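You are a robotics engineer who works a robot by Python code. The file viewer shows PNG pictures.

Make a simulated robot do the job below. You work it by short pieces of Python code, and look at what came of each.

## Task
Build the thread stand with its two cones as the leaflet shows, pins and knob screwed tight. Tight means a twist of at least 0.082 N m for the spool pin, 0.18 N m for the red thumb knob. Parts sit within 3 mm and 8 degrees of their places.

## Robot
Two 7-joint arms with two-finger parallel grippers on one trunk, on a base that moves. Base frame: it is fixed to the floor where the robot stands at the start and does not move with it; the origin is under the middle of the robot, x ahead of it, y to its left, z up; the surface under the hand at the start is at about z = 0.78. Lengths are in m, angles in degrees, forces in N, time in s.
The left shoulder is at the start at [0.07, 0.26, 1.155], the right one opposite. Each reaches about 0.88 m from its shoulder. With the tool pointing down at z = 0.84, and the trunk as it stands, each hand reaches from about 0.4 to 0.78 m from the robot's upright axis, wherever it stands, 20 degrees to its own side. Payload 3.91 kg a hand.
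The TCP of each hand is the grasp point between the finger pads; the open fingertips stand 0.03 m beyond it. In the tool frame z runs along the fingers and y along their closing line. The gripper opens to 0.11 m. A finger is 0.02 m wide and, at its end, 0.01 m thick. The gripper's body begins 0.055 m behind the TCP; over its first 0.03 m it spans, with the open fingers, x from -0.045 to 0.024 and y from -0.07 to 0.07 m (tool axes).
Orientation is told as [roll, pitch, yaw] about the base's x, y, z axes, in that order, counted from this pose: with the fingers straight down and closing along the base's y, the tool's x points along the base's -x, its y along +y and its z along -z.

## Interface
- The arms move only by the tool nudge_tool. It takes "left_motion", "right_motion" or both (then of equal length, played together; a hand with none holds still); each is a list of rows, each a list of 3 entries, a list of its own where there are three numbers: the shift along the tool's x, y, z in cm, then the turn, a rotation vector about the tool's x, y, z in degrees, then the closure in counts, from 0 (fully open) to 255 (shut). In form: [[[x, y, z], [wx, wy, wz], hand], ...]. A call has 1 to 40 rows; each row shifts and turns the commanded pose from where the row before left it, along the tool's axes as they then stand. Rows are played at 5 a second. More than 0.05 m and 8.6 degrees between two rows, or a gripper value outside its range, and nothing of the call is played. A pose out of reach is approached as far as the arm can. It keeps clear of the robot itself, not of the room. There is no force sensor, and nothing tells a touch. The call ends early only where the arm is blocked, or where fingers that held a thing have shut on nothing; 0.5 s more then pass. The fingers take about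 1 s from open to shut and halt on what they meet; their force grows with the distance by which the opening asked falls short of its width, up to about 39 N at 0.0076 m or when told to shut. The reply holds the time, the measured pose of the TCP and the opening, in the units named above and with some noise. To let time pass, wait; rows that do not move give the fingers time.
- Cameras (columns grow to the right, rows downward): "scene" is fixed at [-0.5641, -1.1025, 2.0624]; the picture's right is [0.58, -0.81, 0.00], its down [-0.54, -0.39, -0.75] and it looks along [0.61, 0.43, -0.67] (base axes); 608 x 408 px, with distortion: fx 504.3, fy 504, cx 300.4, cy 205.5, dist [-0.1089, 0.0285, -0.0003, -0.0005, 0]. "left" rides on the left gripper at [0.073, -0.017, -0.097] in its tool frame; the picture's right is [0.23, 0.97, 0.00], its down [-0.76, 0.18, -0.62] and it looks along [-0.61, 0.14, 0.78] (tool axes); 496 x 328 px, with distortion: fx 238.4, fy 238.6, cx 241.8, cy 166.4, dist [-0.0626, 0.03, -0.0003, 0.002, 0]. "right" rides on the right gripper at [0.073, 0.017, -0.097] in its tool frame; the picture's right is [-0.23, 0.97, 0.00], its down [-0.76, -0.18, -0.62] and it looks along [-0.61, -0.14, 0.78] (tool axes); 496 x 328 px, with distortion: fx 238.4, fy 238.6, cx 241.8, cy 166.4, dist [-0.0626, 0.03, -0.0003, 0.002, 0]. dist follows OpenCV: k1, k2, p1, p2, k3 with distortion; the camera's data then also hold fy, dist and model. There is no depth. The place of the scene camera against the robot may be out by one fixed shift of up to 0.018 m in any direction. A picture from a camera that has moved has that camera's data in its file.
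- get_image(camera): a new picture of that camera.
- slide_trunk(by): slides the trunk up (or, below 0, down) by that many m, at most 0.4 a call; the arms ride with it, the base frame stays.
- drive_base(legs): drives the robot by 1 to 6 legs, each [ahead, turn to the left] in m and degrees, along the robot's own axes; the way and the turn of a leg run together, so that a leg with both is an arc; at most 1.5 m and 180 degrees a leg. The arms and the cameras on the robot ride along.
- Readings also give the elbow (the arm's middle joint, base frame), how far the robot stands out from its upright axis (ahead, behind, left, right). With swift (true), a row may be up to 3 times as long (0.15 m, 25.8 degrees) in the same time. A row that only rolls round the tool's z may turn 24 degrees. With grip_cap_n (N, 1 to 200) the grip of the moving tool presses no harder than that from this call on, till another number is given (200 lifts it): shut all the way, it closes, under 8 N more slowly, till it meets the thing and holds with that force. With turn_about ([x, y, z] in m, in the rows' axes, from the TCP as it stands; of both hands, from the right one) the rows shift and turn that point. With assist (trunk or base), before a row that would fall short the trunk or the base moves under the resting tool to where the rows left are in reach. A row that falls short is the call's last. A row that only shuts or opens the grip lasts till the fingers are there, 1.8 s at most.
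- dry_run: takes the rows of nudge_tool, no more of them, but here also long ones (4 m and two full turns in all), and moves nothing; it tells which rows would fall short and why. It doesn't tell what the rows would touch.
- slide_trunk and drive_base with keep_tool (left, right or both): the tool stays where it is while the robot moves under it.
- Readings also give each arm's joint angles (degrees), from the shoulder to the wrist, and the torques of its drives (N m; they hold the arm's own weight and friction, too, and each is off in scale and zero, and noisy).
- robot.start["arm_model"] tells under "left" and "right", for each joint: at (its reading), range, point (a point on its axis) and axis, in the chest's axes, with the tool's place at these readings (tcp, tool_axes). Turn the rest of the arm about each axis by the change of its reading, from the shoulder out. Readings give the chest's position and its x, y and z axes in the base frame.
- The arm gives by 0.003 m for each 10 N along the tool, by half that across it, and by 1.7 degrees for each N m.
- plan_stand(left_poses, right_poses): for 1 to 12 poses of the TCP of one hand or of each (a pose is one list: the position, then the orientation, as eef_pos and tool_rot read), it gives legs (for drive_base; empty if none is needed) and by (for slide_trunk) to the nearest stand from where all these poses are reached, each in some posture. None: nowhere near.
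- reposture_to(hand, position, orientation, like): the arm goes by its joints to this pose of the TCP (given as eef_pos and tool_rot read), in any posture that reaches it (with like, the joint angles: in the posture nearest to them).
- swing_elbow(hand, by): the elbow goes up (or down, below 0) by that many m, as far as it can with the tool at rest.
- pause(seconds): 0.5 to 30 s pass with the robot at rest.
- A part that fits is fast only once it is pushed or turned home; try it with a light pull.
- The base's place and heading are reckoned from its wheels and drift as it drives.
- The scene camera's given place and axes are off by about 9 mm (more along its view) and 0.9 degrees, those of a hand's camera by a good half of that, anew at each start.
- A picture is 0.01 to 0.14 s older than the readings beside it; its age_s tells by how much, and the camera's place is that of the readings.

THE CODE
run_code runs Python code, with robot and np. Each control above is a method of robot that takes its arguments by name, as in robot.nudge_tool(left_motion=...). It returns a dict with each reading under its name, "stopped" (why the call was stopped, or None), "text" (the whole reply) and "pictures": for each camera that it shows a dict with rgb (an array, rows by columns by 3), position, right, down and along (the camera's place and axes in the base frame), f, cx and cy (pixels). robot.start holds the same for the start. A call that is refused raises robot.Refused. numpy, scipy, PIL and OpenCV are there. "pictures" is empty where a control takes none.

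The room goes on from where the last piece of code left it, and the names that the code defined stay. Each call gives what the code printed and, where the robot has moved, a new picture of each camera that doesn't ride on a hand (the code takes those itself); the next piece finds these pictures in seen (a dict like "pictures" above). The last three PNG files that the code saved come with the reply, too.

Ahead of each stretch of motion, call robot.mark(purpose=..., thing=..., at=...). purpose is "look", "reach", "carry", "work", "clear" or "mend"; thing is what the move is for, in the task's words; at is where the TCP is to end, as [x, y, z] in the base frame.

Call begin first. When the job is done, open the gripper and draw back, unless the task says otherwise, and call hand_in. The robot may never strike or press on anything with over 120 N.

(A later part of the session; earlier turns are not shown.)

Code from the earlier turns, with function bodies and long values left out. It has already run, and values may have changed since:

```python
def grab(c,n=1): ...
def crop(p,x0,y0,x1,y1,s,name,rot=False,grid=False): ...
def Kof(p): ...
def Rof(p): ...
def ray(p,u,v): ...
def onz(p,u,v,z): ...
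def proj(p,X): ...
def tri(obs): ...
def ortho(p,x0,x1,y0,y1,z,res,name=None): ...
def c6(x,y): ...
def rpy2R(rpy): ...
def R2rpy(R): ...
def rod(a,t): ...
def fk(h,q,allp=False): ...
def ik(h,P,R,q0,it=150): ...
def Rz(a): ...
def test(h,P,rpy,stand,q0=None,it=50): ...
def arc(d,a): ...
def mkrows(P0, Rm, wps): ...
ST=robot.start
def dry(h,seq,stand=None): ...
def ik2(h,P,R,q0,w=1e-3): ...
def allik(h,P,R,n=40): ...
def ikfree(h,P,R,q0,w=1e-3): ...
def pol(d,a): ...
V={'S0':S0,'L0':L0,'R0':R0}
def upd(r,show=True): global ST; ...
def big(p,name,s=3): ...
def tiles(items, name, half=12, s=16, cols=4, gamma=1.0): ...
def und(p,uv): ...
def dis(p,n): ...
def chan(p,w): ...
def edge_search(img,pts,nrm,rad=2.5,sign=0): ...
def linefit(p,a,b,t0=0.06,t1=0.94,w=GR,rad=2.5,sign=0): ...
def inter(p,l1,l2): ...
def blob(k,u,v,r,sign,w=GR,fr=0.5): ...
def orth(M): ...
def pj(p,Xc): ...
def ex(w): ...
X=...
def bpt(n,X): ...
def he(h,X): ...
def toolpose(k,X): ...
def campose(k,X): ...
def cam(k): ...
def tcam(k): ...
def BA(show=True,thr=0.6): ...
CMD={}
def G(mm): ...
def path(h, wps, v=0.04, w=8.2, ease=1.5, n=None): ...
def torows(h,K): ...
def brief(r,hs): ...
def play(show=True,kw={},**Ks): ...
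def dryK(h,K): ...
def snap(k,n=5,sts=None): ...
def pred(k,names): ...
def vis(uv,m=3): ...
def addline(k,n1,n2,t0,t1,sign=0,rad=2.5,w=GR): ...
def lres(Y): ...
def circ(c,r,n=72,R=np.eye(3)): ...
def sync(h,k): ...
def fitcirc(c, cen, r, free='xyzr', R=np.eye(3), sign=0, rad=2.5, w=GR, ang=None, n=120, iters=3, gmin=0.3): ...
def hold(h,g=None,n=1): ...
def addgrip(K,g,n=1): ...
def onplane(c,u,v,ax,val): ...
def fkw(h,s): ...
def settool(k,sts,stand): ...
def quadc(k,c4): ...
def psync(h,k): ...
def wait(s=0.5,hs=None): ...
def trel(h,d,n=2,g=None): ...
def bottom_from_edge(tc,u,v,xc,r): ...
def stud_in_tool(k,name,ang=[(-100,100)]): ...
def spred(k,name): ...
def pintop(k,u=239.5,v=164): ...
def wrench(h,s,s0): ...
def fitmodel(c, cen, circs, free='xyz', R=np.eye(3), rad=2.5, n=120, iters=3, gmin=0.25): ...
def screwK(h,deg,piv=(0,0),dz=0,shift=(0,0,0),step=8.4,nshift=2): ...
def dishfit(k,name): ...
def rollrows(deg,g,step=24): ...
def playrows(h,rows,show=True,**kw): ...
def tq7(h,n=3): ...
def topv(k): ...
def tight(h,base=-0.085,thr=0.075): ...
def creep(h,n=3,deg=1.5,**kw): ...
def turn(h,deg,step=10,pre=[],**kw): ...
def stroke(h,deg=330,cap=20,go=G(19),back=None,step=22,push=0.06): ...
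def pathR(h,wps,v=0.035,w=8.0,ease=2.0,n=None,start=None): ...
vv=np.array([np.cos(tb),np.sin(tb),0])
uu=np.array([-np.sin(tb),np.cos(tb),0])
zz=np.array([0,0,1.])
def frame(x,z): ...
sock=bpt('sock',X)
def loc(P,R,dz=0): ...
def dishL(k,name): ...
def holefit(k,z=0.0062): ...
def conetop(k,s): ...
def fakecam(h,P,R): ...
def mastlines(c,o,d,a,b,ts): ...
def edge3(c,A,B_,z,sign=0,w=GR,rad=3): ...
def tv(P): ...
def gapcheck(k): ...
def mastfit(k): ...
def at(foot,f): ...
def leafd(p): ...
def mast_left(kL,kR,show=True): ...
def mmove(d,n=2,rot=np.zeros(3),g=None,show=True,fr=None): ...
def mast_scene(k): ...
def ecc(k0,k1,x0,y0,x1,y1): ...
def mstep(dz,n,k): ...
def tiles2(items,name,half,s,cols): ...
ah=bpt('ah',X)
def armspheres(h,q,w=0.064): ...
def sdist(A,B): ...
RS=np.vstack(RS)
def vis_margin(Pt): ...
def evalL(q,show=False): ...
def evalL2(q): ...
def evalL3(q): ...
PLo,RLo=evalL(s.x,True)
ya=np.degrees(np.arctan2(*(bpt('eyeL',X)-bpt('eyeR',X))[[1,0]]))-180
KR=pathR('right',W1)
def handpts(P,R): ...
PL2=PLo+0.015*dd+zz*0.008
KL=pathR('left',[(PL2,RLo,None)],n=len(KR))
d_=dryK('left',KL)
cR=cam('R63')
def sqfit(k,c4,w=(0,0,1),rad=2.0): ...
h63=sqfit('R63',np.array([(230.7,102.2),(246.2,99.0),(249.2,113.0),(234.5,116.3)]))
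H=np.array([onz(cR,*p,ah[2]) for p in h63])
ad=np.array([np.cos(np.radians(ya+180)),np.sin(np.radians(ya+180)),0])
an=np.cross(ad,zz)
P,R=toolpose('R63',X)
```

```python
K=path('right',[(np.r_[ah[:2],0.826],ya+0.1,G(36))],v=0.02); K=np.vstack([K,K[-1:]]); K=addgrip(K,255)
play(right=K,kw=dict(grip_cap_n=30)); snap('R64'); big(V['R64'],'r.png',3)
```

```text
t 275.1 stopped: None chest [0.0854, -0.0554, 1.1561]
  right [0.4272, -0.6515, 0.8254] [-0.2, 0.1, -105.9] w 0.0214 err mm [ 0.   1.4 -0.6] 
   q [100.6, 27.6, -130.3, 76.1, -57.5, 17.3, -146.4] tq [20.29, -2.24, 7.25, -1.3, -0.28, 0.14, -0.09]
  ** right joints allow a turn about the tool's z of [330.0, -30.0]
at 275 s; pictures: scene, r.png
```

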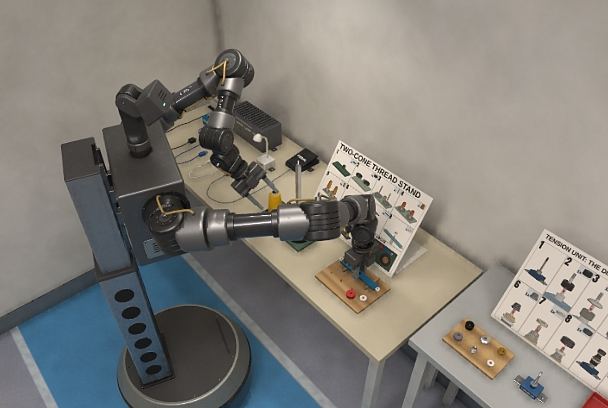

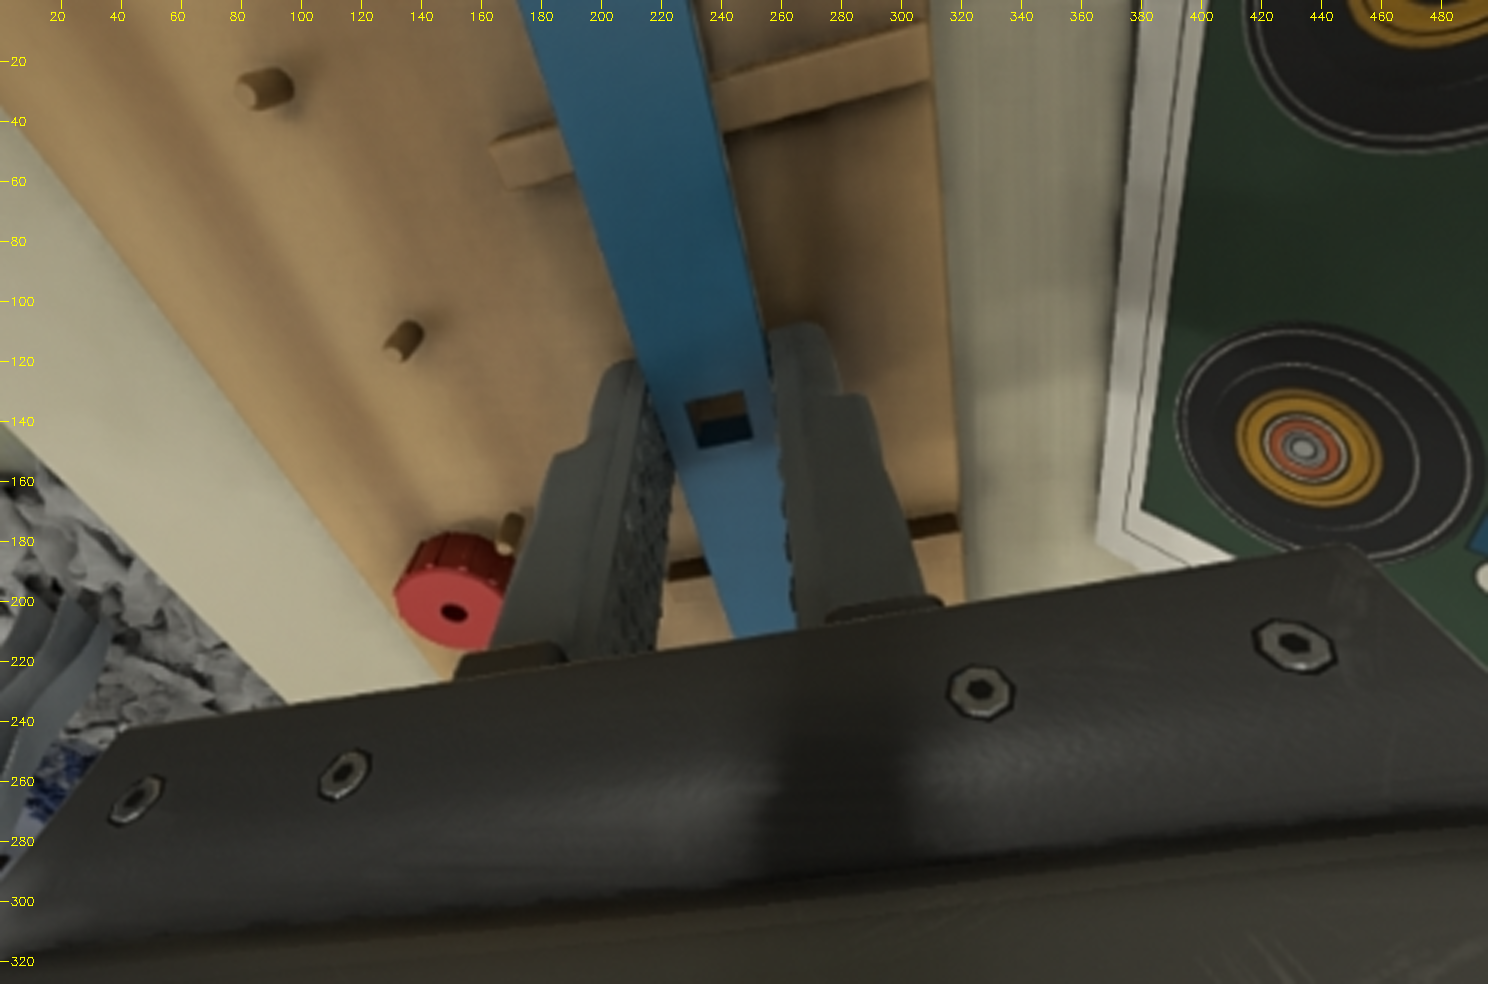

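```python
h64=sqfit('R64',np.array([(227.7,133.5),(247,129.5),(250.3,145.2),(232.3,149)])); print(h64)
P,R=toolpose('R64',X); zt=P[2]-ah[2]; tc=tcam('R64'); Ht=np.array([onplane(tc,*p,2,zt) for p in h64]); hole_t=Ht.mean(0); print(P,hole_t,np.linalg.norm(Ht-np.roll(Ht,1,0),axis=1))
cL=cam('L45'); o,d=ray(cL,467.2,208.3)
c62=cam('R62')
l1=linefit(c62,(174,5),(212,112),0,1); l2=linefit(c62,(215,5),(247,112),0,1)
ns=[]
for l in (l1,l2):
    n=Rof(c62)@l; n/=np.linalg.norm(n); n*=np.sign(n@vv); ns.append(n)
n=ns[0]+ns[1]; t=(c62['position']-o)@n/(d@n); tip=o+d*t; print('tip',tip,(tip-sock)@uu,(tip-sock)@vv)
snap('S7'); cS=cam('S7')
tiles([('R64',239,139,h64),('R62',200,15,proj(c62,[np.r_[tip[:2],z]+0.007*(a*uu+b*vv) for z in (1.02,1.025,1.03) for a,b in ((-1,-1),(1,1),(-1,1))])),('S7',*proj(cS,tip)[0],proj(cS,tip))],'t.png',half=30,s=8,cols=3)
Pv=np.r_[tip[:2],1.104]-uu*0.03-vv*0.02
K=path('right',[(np.r_[ah[:2],0.875],None,None),(np.r_[tip[:2],1.085]-uu*0.19-vv*0.027,None,None),(Pv,-105.14,None)],v=0.035,ease=2); print(np.round(np.c_[(K[:,:3]-tip)@uu,(K[:,:3]-tip)@vv,K[:,2]],3)); print(dryK('right',K))
```

```text
[[227.2443 133.6969]
 [247.2164 129.5574]
 [250.6293 145.7946]
 [232.4552 149.3633]]
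[ 0.4275 -0.6516  0.8251] [-0.0003 -0.0003  0.0184] [0.0106 0.0111 0.0106 0.0106]
tip [ 0.5406 -0.3347  1.0584] -0.0007321292721119744 -0.0012221207351732217
Traceback (most recent call last):
  File "code111", line 10, in <module>
    snap('S7'); cS=cam('S7')
                   ~~~^^^^^^
  File "code13", line 52, in cam
    P,R=campose(k,X); q=dict(V[k]); q.update(position=P,right=R[:,0],down=R[:,1],along=R[:,2]); return q
        ~~~~~~~^^^^^
  File "code13", line 48, in campose
    if h=='scene': return p['position']+X[h][:3]/1e3, ex(X[h][3:])@RS
                                                      ~~~~~~~~~~~~^~~
ValueError: matmul: Input operand 1 has a mismatch in its core dimension 0, with gufunc signature (n?,k),(k,m?)->(n?,m?) (size 328 is different from 3)
at 275 s; pictures: none, as the robot has not moved
```

```python
RSPH=RS; RS=Rof(V['S0'])
cS=cam('S7')
tiles([('R64',239,139,h64),('R62',200,15,proj(c62,[np.r_[tip[:2],z]+0.007*(a*uu+b*vv) for z in (1.02,1.025,1.03) for a,b in ((-1,-1),(1,1),(-1,1))])),('S7',*proj(cS,tip)[0],proj(cS,tip))],'t.png',half=30,s=8,cols=3)
Pv=np.r_[tip[:2],1.104]-uu*0.03-vv*0.02
K=path('right',[(np.r_[ah[:2],0.875],None,None),(np.r_[tip[:2],1.085]-uu*0.19-vv*0.027,None,None),(Pv,-105.14,None)],v=0.035,ease=2); print(np.round(np.c_[(K[:,:3]-tip)@uu,(K[:,:3]-tip)@vv,K[:,2]],3)); print(dryK('right',K))
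fc=fakecam('right',Pv,rpy2R([0,0,-105.14])); print(proj(fc,[tip,tip-zz*0.017,tip-zz*0.026]))
```

```text
[[-0.337 -0.026  0.835]
 [-0.337 -0.026  0.86 ]
 [-0.335 -0.026  0.894]
 [-0.327 -0.027  0.928]
 [-0.314 -0.027  0.959]
 [-0.297 -0.027  0.989]
 [-0.277 -0.027  1.017]
 [-0.254 -0.027  1.042]
 [-0.229 -0.027  1.065]
 [-0.199 -0.027  1.082]
 [-0.166 -0.026  1.091]
 [-0.132 -0.025  1.097]
 [-0.098 -0.024  1.101]
 [-0.064 -0.022  1.103]
 [-0.039 -0.02   1.104]
 [-0.03  -0.02   1.104]]
every row is in reach
[[262.6403  61.8946]
 [260.7861  54.5632]
 [259.9378  51.2116]]
at 275 s; pictures: scene, t.png
```

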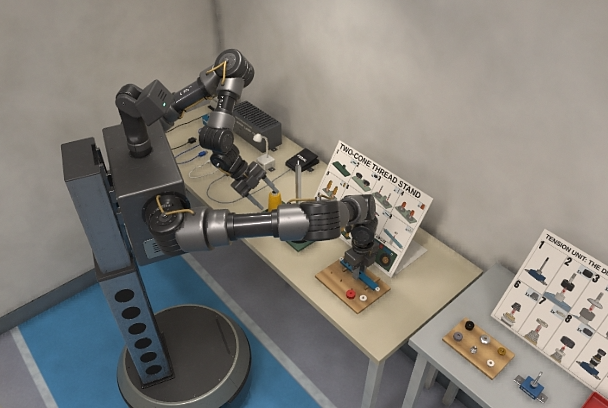

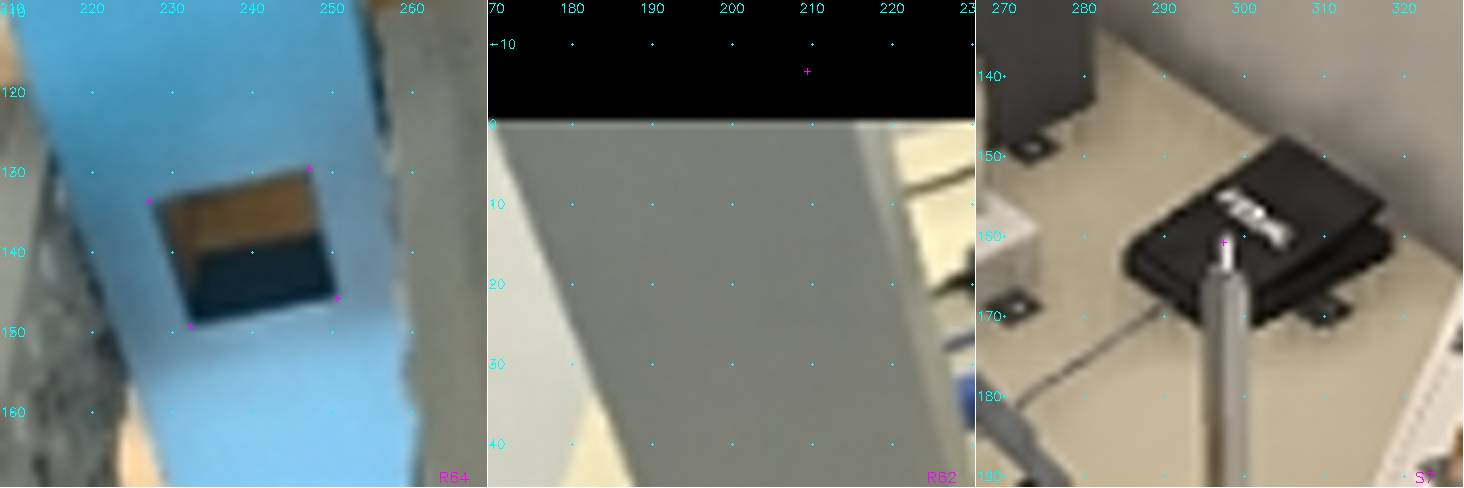

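```python
robot.mark(purpose="carry",thing="blue arm",at=[float(tip[0]),float(tip[1]),1.06])
play(right=np.vstack([K,K[-1:]])); snap('R65'); snap('L46'); big(V['R65'],'r.png',3); big(V['L46'],'l.png',3); free=dict(ST)
```

```text
t 278.7 stopped: None chest [0.0858, -0.0558, 1.157]
  right [0.5154, -0.3562, 1.1019] [0.2, 0.3, -105.5] w 0.0214 err mm [ 1.9  2.2 -2.1] 
   q [129.7, -0.8, -114.5, 83.5, -69.8, 42.2, -113.8] tq [17.0, 2.04, 6.8, -3.95, -0.19, 0.18, -0.05]
  ** right joints allow a turn about the tool's z of [290.0, -80.0]
at 279 s; pictures: scene, r.png, l.png
```

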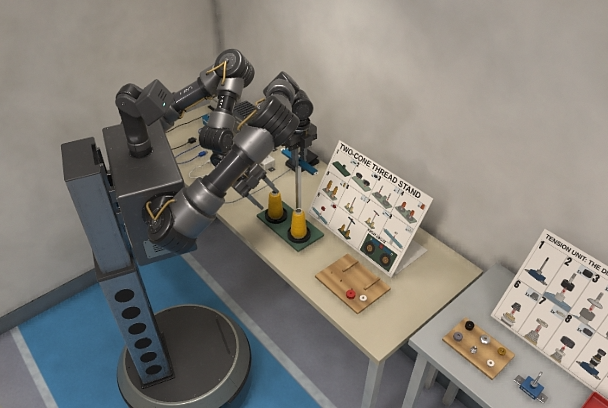

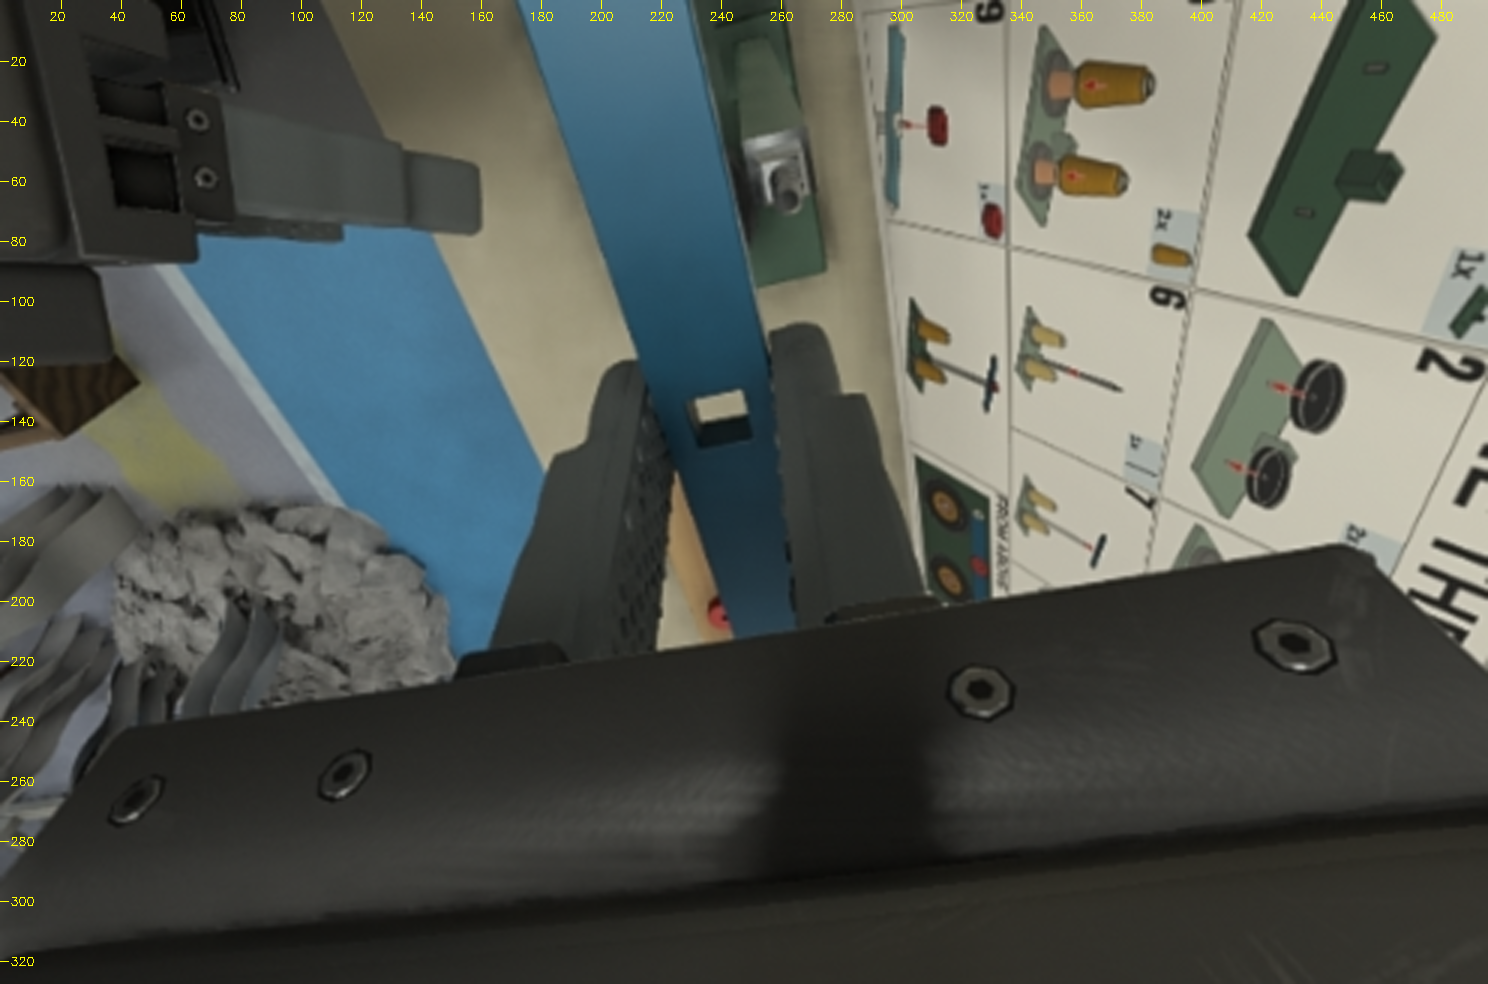

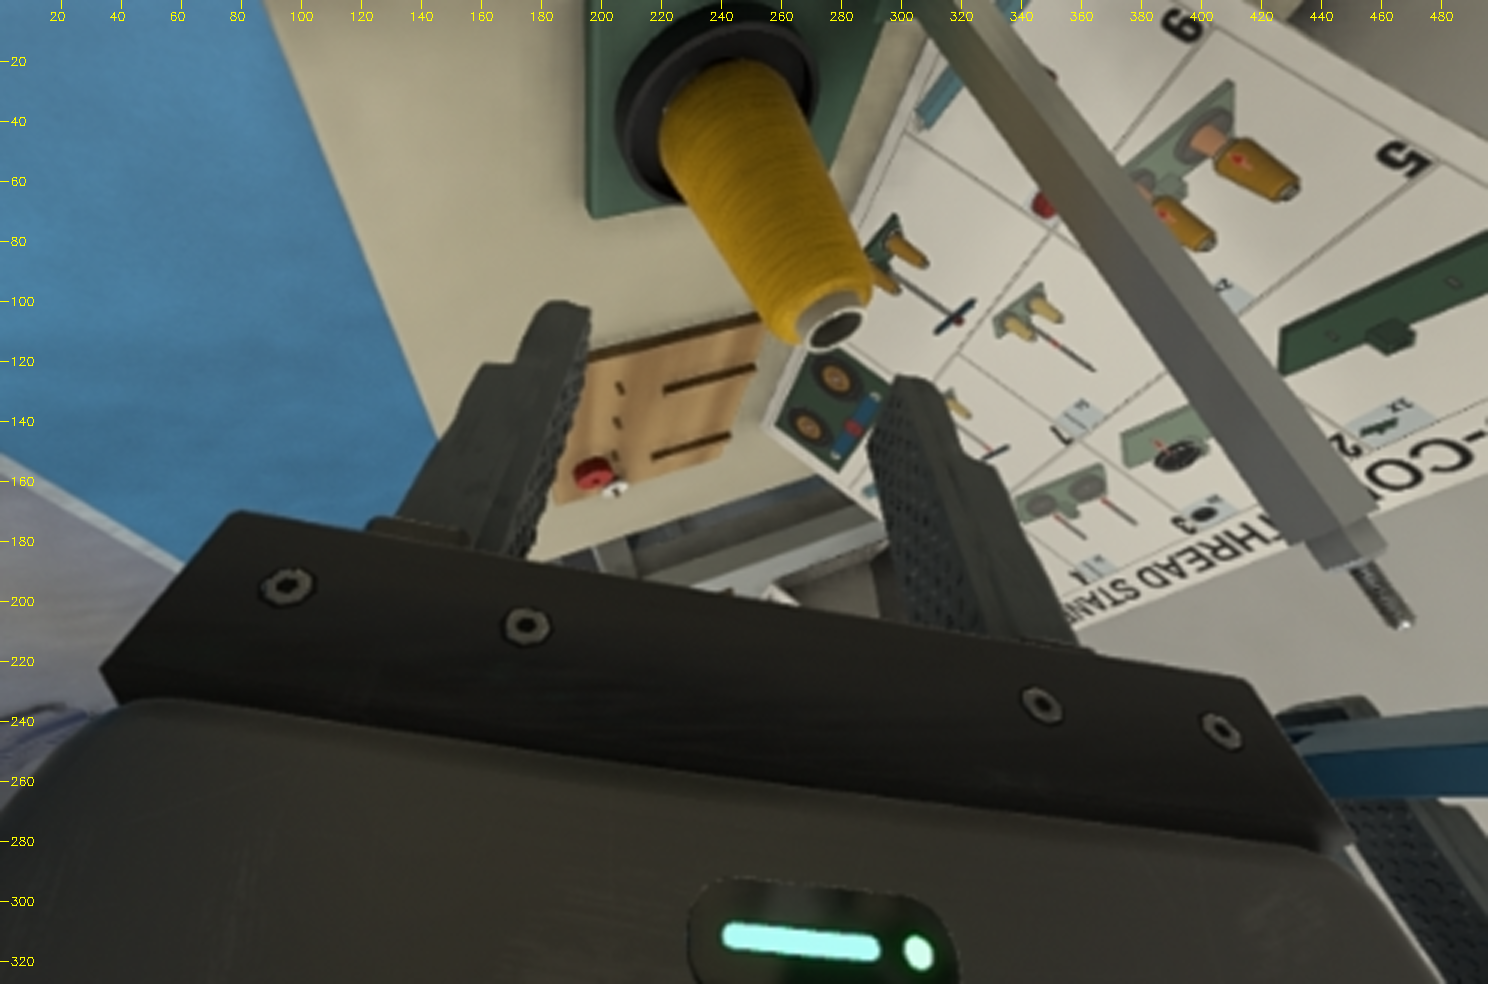

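```python
cR=cam('R65'); cL=cam('L46')
def sqpts(cen,hw,a=uu,b=vv): return np.array([cen+hw*(i*a+j*b) for i,j in ((1,-1),(1,1),(-1,1),(-1,-1))])
M=np.vstack([tip,sqpts(tip-zz*0.0165,0.005),sqpts(tip-zz*0.025,0.007)])
P,R=toolpose('R65',X); HB=sqpts(P+R@(hole_t+[0,0,0.009]),0.0053,R[:,0],R[:,1]); AB=np.array([P+R@(hole_t+[x,y,z]) for x in (0.02,0.03) for y,z in ((0.011,0.009),(-0.011,0.009),(-0.011,0))])
tiles([('R65',259,57,proj(cR,M)),('L46',450,188,proj(cL,M)),('R65',259,57),('L46',452,246,proj(cL,np.vstack([HB,AB])))],'t.png',half=25,s=14,cols=2,gamma=0.8)
```

```text
at 279 s; pictures: t.png
```

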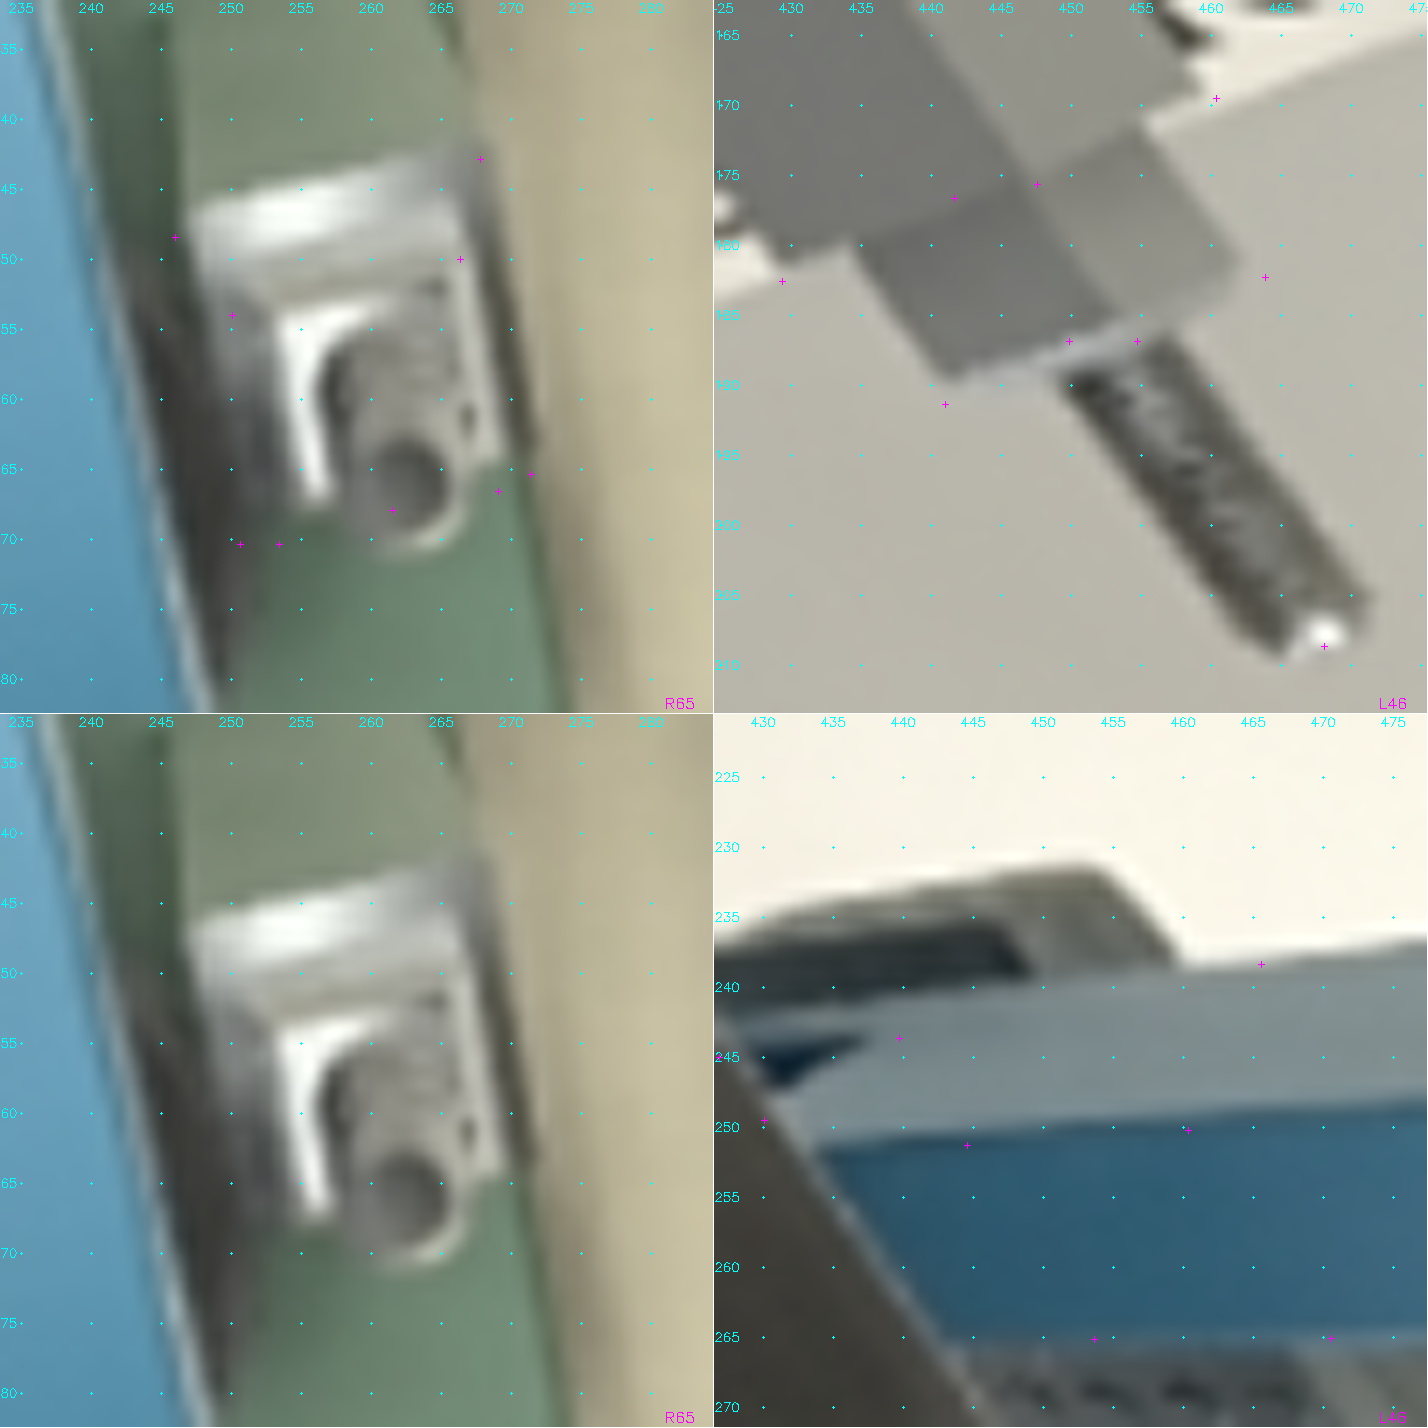

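```python
tip,er=tri([(cR,262.2,66.2),(cL,467.8,208.3)]); print(tip,er,(tip-sock)@uu,(tip-sock)@vv)
Rt=rpy2R([0,0,-105.14]); Pt=tip+zz*0.004-Rt@(hole_t+[0,0,0.009]); err=P-CMD['right']['P']; print(err)
K=path('right',[(Pt-0.3*err,-104.95,None)],v=0.014); print(len(K)); play(right=np.vstack([K,K[-1:]]))
def holechk(kR,kL):
    snap(kR); snap(kL); P,R=toolpose(kR,X); hb=P+R@(hole_t+[0,0,0.009]); d=hb-tip; F=wrench('right',ST,free)
    print('hole bottom - tip (u,v,z) mm',np.round(np.array([d@uu,d@vv,d[2]])*1e3,2),'rpy',np.round(R2rpy(R),2),'F',np.round([F@uu,F@vv,F[2]],1))
    HB=sqpts(hb,0.0053,R[:,0],R[:,1]); HT=sqpts(P+R@hole_t,0.0053,R[:,0],R[:,1])
    tiles([(kR,239,139,proj(cam(kR),np.vstack([tip,tip-zz*0.0165,HB,HT]))),(kL,460,198,proj(cam(kL),np.vstack([HB,tip])))],'t.png',half=28,s=13,cols=2,gamma=0.7)
holechk('R66','L47')
```

```text
[ 0.541  -0.3344  1.058 ] [array([-0.4,  0.8]), array([ 0.7, -0.4])] -0.000365680405872205 -0.0009440395595147459
[ 0.0017  0.0023 -0.0016]
5
t 280.1 stopped: None chest [0.0857, -0.0557, 1.157]
  right [0.5427, -0.3361, 1.0886] [0.2, 0.3, -105.5] w 0.0214 err mm [ 1.8 -1.3 -1.2] 
   q [127.7, -6.3, -116.2, 76.5, -69.1, 43.4, -114.8] tq [17.53, 2.56, 6.09, -4.34, -0.23, 0.14, -0.08]
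  ** right joints allow a turn about the tool's z of [290.0, -80.0]
hole bottom - tip (u,v,z) mm [-1.4   1.36  3.31] rpy [   0.1     0.22 -105.44] F [-1.3  0.7  0.7]
at 280 s; pictures: scene, t.png
```

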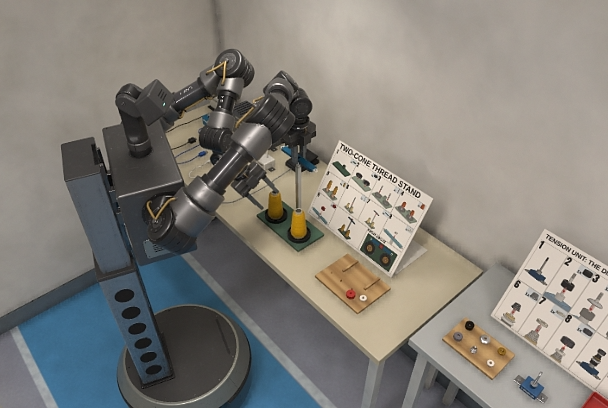

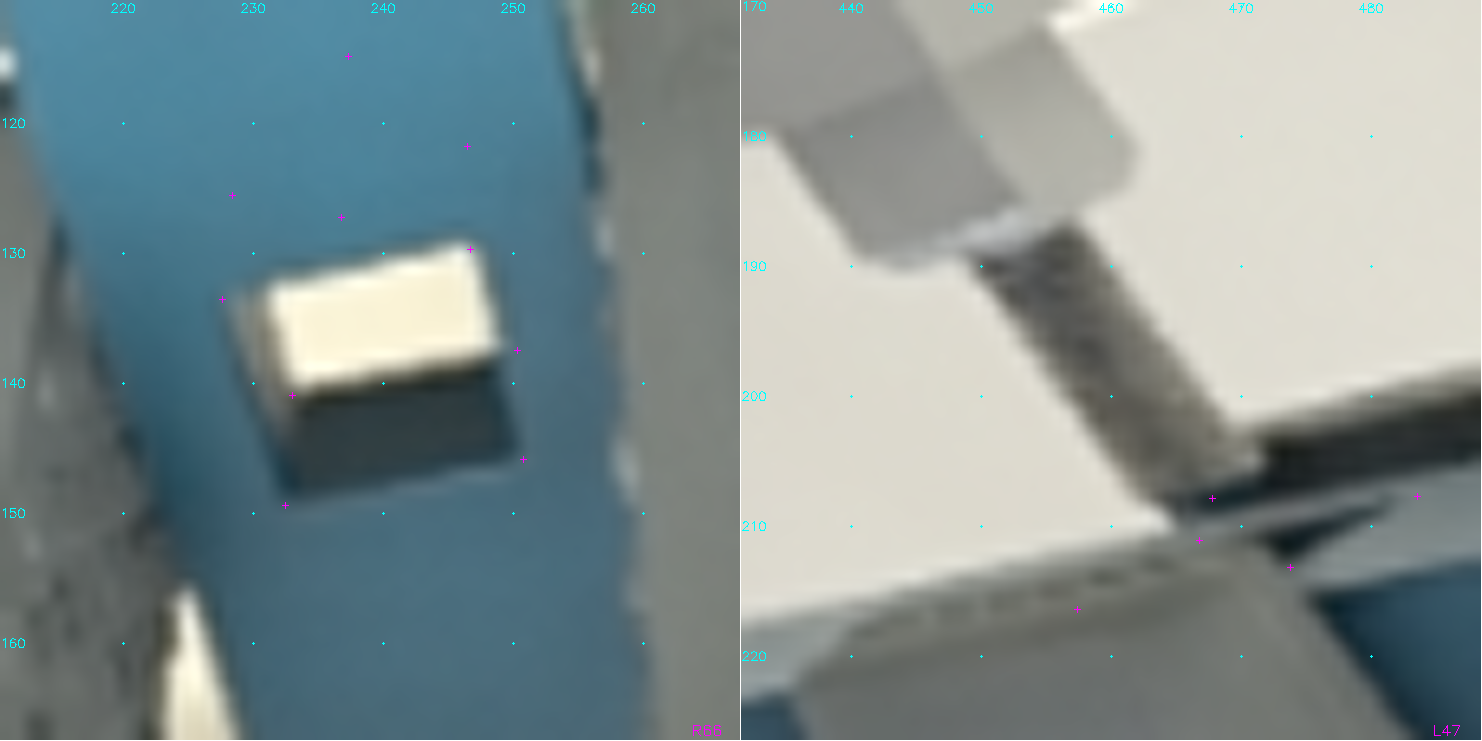

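```python
def rmove(du,dv,dz,n=3,dyaw=0,g=None,nl=1,kw={},settle=1):
    c_=CMD['right']; K=[]
    for i in range(1,n+1):
        a=min(1,i/nl); K.append(np.r_[c_['P']+(uu*du*a+vv*dv*a+zz*dz*i/n)/1e3,c_['o']+[0,0,dyaw*a],c_['g'] if g is None else g])
    return play(right=np.array(K+K[-1:]*settle),kw=kw)
rmove(1.0,-1.0,-17,3,dyaw=0.2); holechk('R67','L48')
```

```text
t 281.2 stopped: None chest [0.0858, -0.0556, 1.157]
  right [0.5415, -0.3343, 1.0734] [0.1, 0.2, -104.9] w 0.0214 err mm [ 1.3 -0.7  0.6] 
   q [126.1, -5.8, -115.7, 78.4, -68.1, 40.9, -113.5] tq [17.52, 3.1, 6.05, -4.56, -0.16, 0.18, -0.13]
  ** right joints allow a turn about the tool's z of [290.0, -80.0]
hole bottom - tip (u,v,z) mm [ -0.12   0.04 -12.63] rpy [   0.13    0.19 -104.87] F [-1.8  1.3  0.8]
at 281 s; pictures: scene, t.png
```

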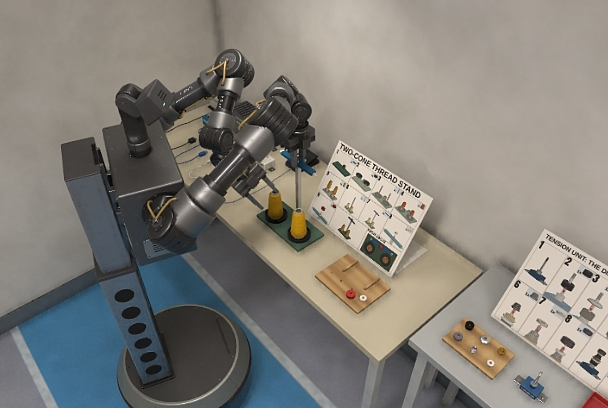

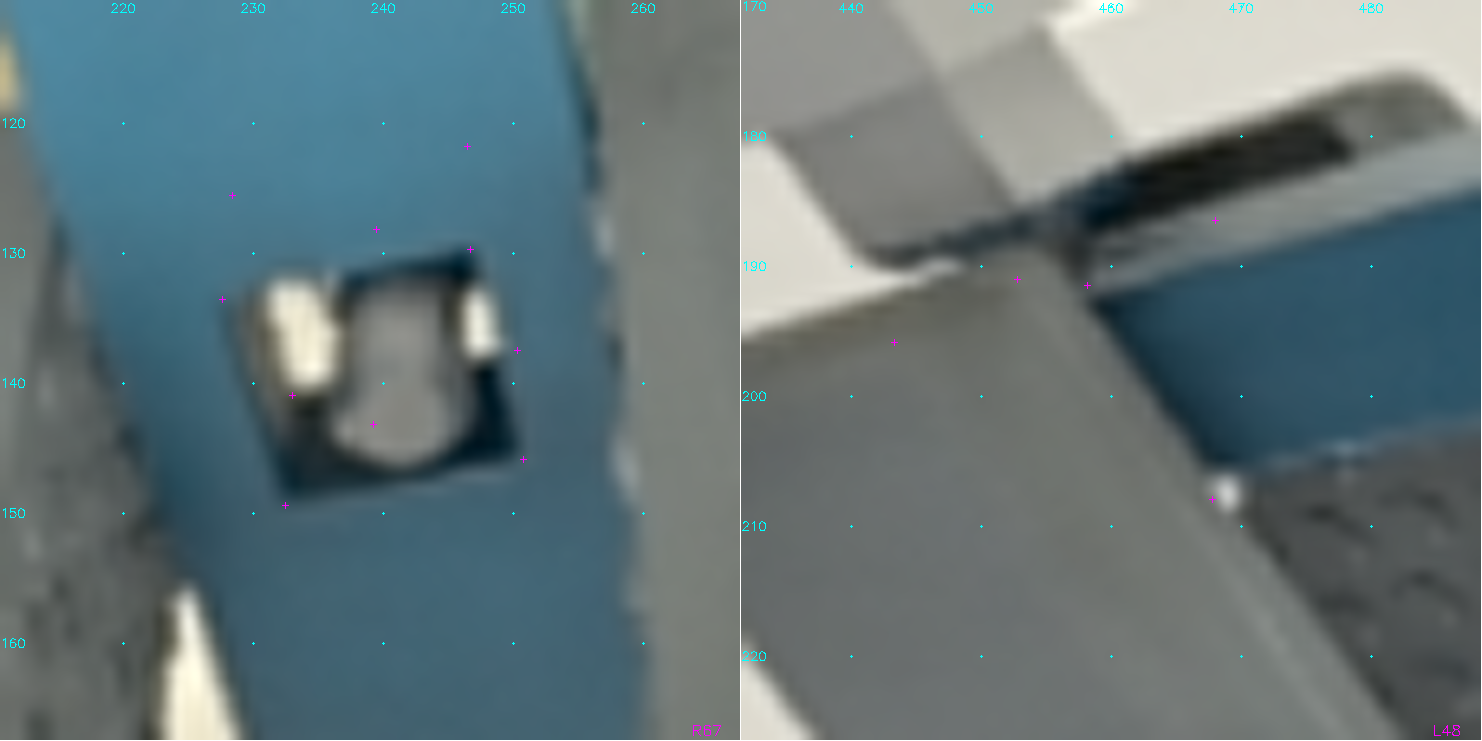

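```python
tc=tcam('R67'); zt=hole_t[2]+0.009-0.01263
print(onplane(tc,241.4,142.0,2,zt)-hole_t)
x,e_,pts=fitcirc(tc,onplane(tc,241.4,142.0,2,zt+0.0005),0.0026,'xyr',sign=-1,rad=2,ang=[(80,280)]); print(x-np.r_[hole_t,0],e_)
h67=sqfit('R67',h64); print(h67-h64)
tiles([('R67',239,139,pts)],'t.png',half=16,s=22,cols=1,gamma=0.7)
```

```text
[ 0.0006  0.0013 -0.0036]
[ 0.0008  0.0012 -0.0031  0.0031] 0.10913114893203395
[[-0.8569  0.2486]
 [-1.8049  0.2399]
 [ 0.3216 -0.3176]
 [ 0.142  -0.0881]]
at 281 s; pictures: t.png
```

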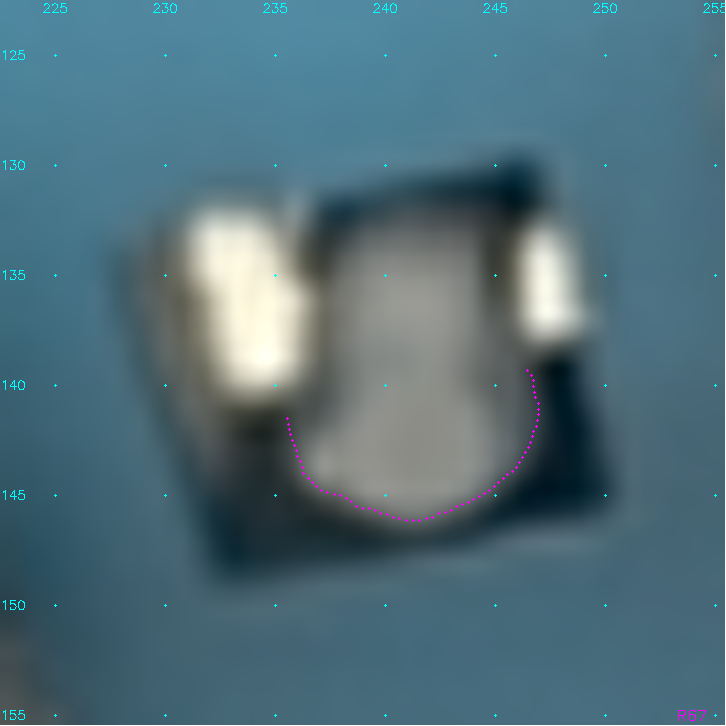

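```python
def studline(k,z0=-0.014,z1=-0.003):
    c_=cam(k); o=c_['position']; d=tip-o; d[2]=0; d/=np.linalg.norm(d); s_=np.cross(zz,d); out=[]
    for sg in (1,-1):
        a,b=proj(c_,[tip+s_*sg*0.003+zz*z0,tip+s_*sg*0.003+zz*z1]); l=linefit(c_,a,b,0,1,rad=2.5); n=Rof(c_)@l
        out.append([-(tip+zz*z-o)@n/(s_@n) for z in (z0,z1)])
    return np.array(out)*1e3,s_
for k in ('L45','L46','L47'):
    o_,s_=studline(k); print(k,np.round(o_,2).tolist(),'centre',o_.mean().round(2),'dia',(o_[0]-o_[1]).mean().round(2))
print(s_@uu,s_@vv)
c47=cam('L47'); t47=tip+s_*studline('L47')[0].mean()/1e3
M47=np.vstack([sqpts(t47+zz*0.0033,0.0053),sqpts(t47-zz*0.025,0.005)]); M48=np.vstack([sqpts(t47-zz*0.0126,0.0053),sqpts(t47-zz*0.025,0.005)])
print(ecc('L47','L48',400,120,460,180))
tiles([('L47',473,210,proj(c47,M47)),('L48',458,188,proj(c47,M48))],'t.png',half=14,s=25,cols=2,gamma=0.7)
```

```text
L45 [[2.54, 2.55], [-2.58, -2.67]] centre -0.04 dia 5.18
L46 [[2.09, 2.11], [-2.94, -2.94]] centre -0.42 dia 5.04
L47 [[2.42, 2.5], [-2.62, -2.71]] centre -0.1 dia 5.12
0.813518096763018 0.5815395998890162
[-0.17  0.13]
at 281 s; pictures: t.png
```

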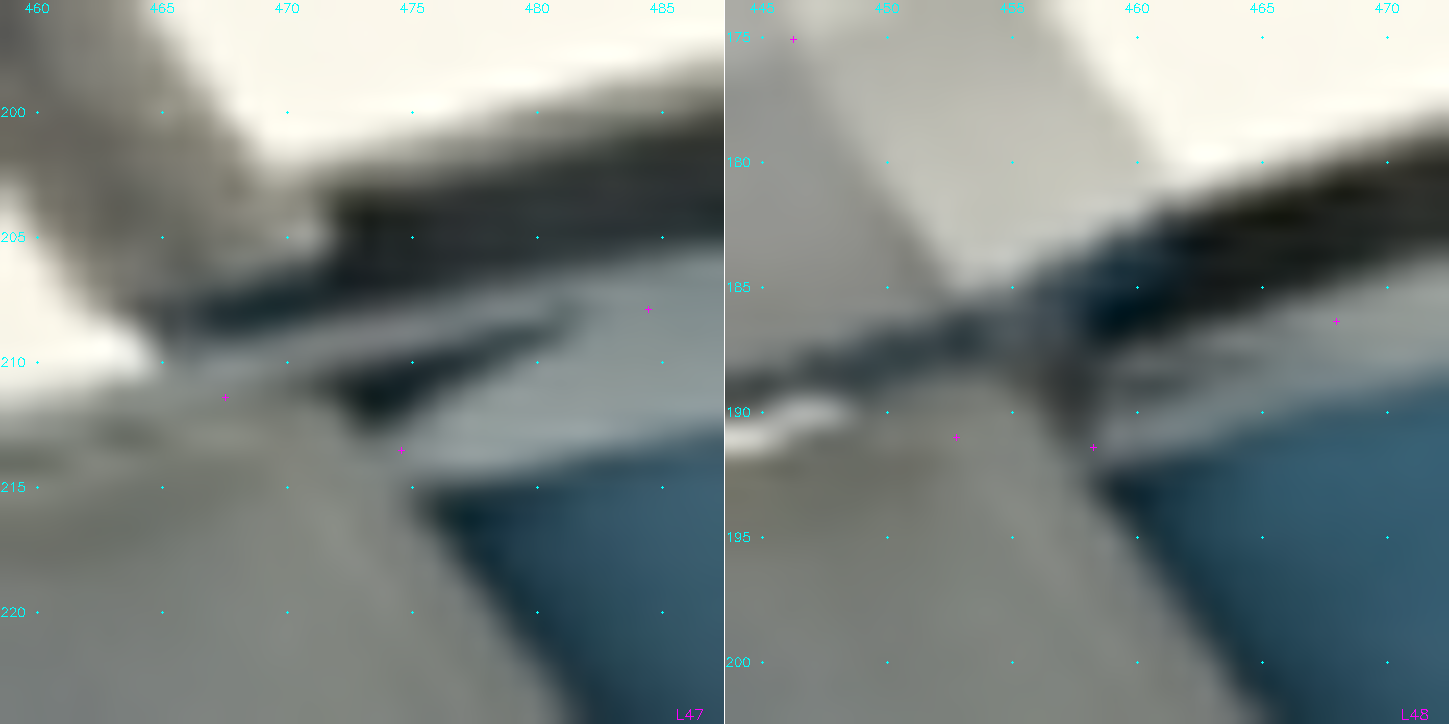

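```python
def studchk(kR):
    P,R=toolpose(kR,X); tc=tcam(kR); s_=R.T@(tip-P)+[0,0,0.0005]; best=None
    for dx in (-.001,0,.001):
        for dy in (-.001,0,.001):
            x,e_,pts=fitcirc(tc,np.r_[hole_t[:2]+[dx,dy],s_[2]],0.003,'xyr',sign=-1,rad=2,ang=[(80,280)])
            if best is None or e_+abs(x[3]-0.003)*300<best[1]: best=(x,e_+abs(x[3]-0.003)*300)
    print('stud - hole mm',np.round((best[0]-np.r_[hole_t,0])*1e3,2),round(best[1],2))
rmove(0.2,0.9,-2.5,2,dyaw=-0.1); holechk('R68','L49'); studchk('R68')
```

```text
t 282.0 stopped: None chest [0.0858, -0.0556, 1.157]
  right [0.5432, -0.3339, 1.0692] [0.1, 0.2, -104.9] w 0.0214 err mm [ 2.1 -0.3 -1.1] 
   q [125.7, -6.0, -115.9, 78.1, -68.0, 40.8, -113.5] tq [17.68, 2.68, 6.39, -3.96, -0.24, 0.09, -0.06]
  ** right joints allow a turn about the tool's z of [290.0, -80.0]
hole bottom - tip (u,v,z) mm [  0.89   1.23 -16.31] rpy [   0.09    0.2  -104.91] F [-1.3 -0.3  1.2]
stud - hole mm [ 0.32 -0.07 -6.82  3.07] 0.11
at 282 s; pictures: scene, t.png
```

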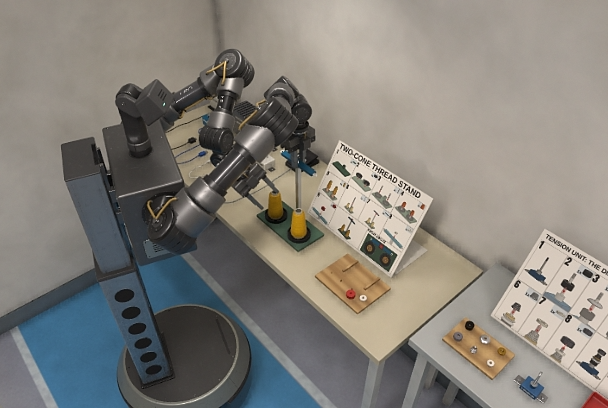

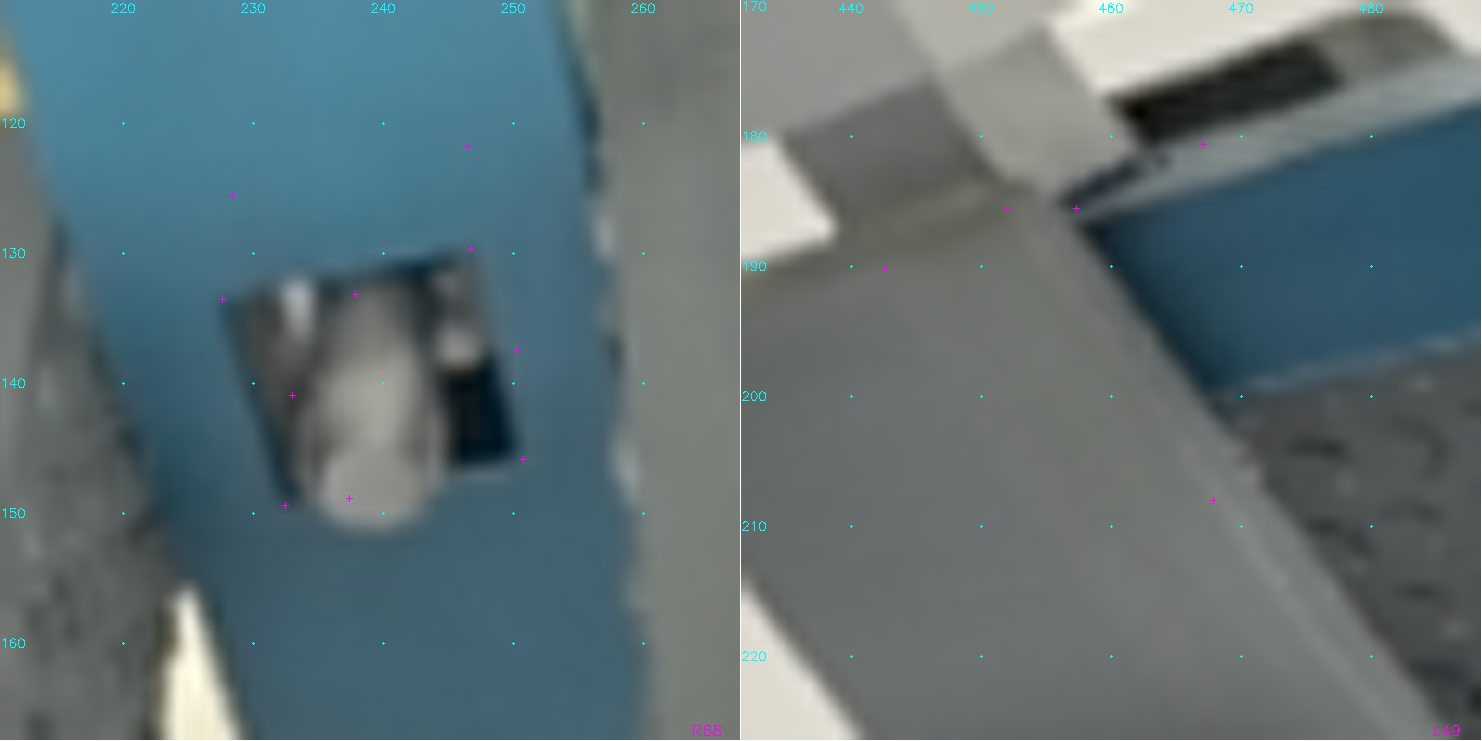

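```python
rmove(0,0,-10.5,4); holechk('R69','L50'); studchk('R69')
tiles([('R69',239,145),('L50',450,182)],'t.png',half=28,s=13,cols=2,gamma=0.7)
```

```text
t 283.0 stopped: None chest [0.0855, -0.0555, 1.157]
  right [0.5419, -0.3346, 1.0599] [0.1, 0.2, -104.9] w 0.0214 err mm [ 0.8 -1.   0.1] 
   q [124.8, -5.8, -115.8, 78.8, -67.5, 39.5, -112.9] tq [16.84, 1.98, 6.03, -3.66, -0.22, 0.06, -0.05]
  ** right joints allow a turn about the tool's z of [290.0, -80.0]
hole bottom - tip (u,v,z) mm [ -0.22   1.32 -25.14] rpy [   0.12    0.19 -104.91] F [-0.9 -0.1 -0.9]
stud - hole mm [  0.54   0.15 -15.64   2.74] 0.25
at 283 s; pictures: scene, t.png
```

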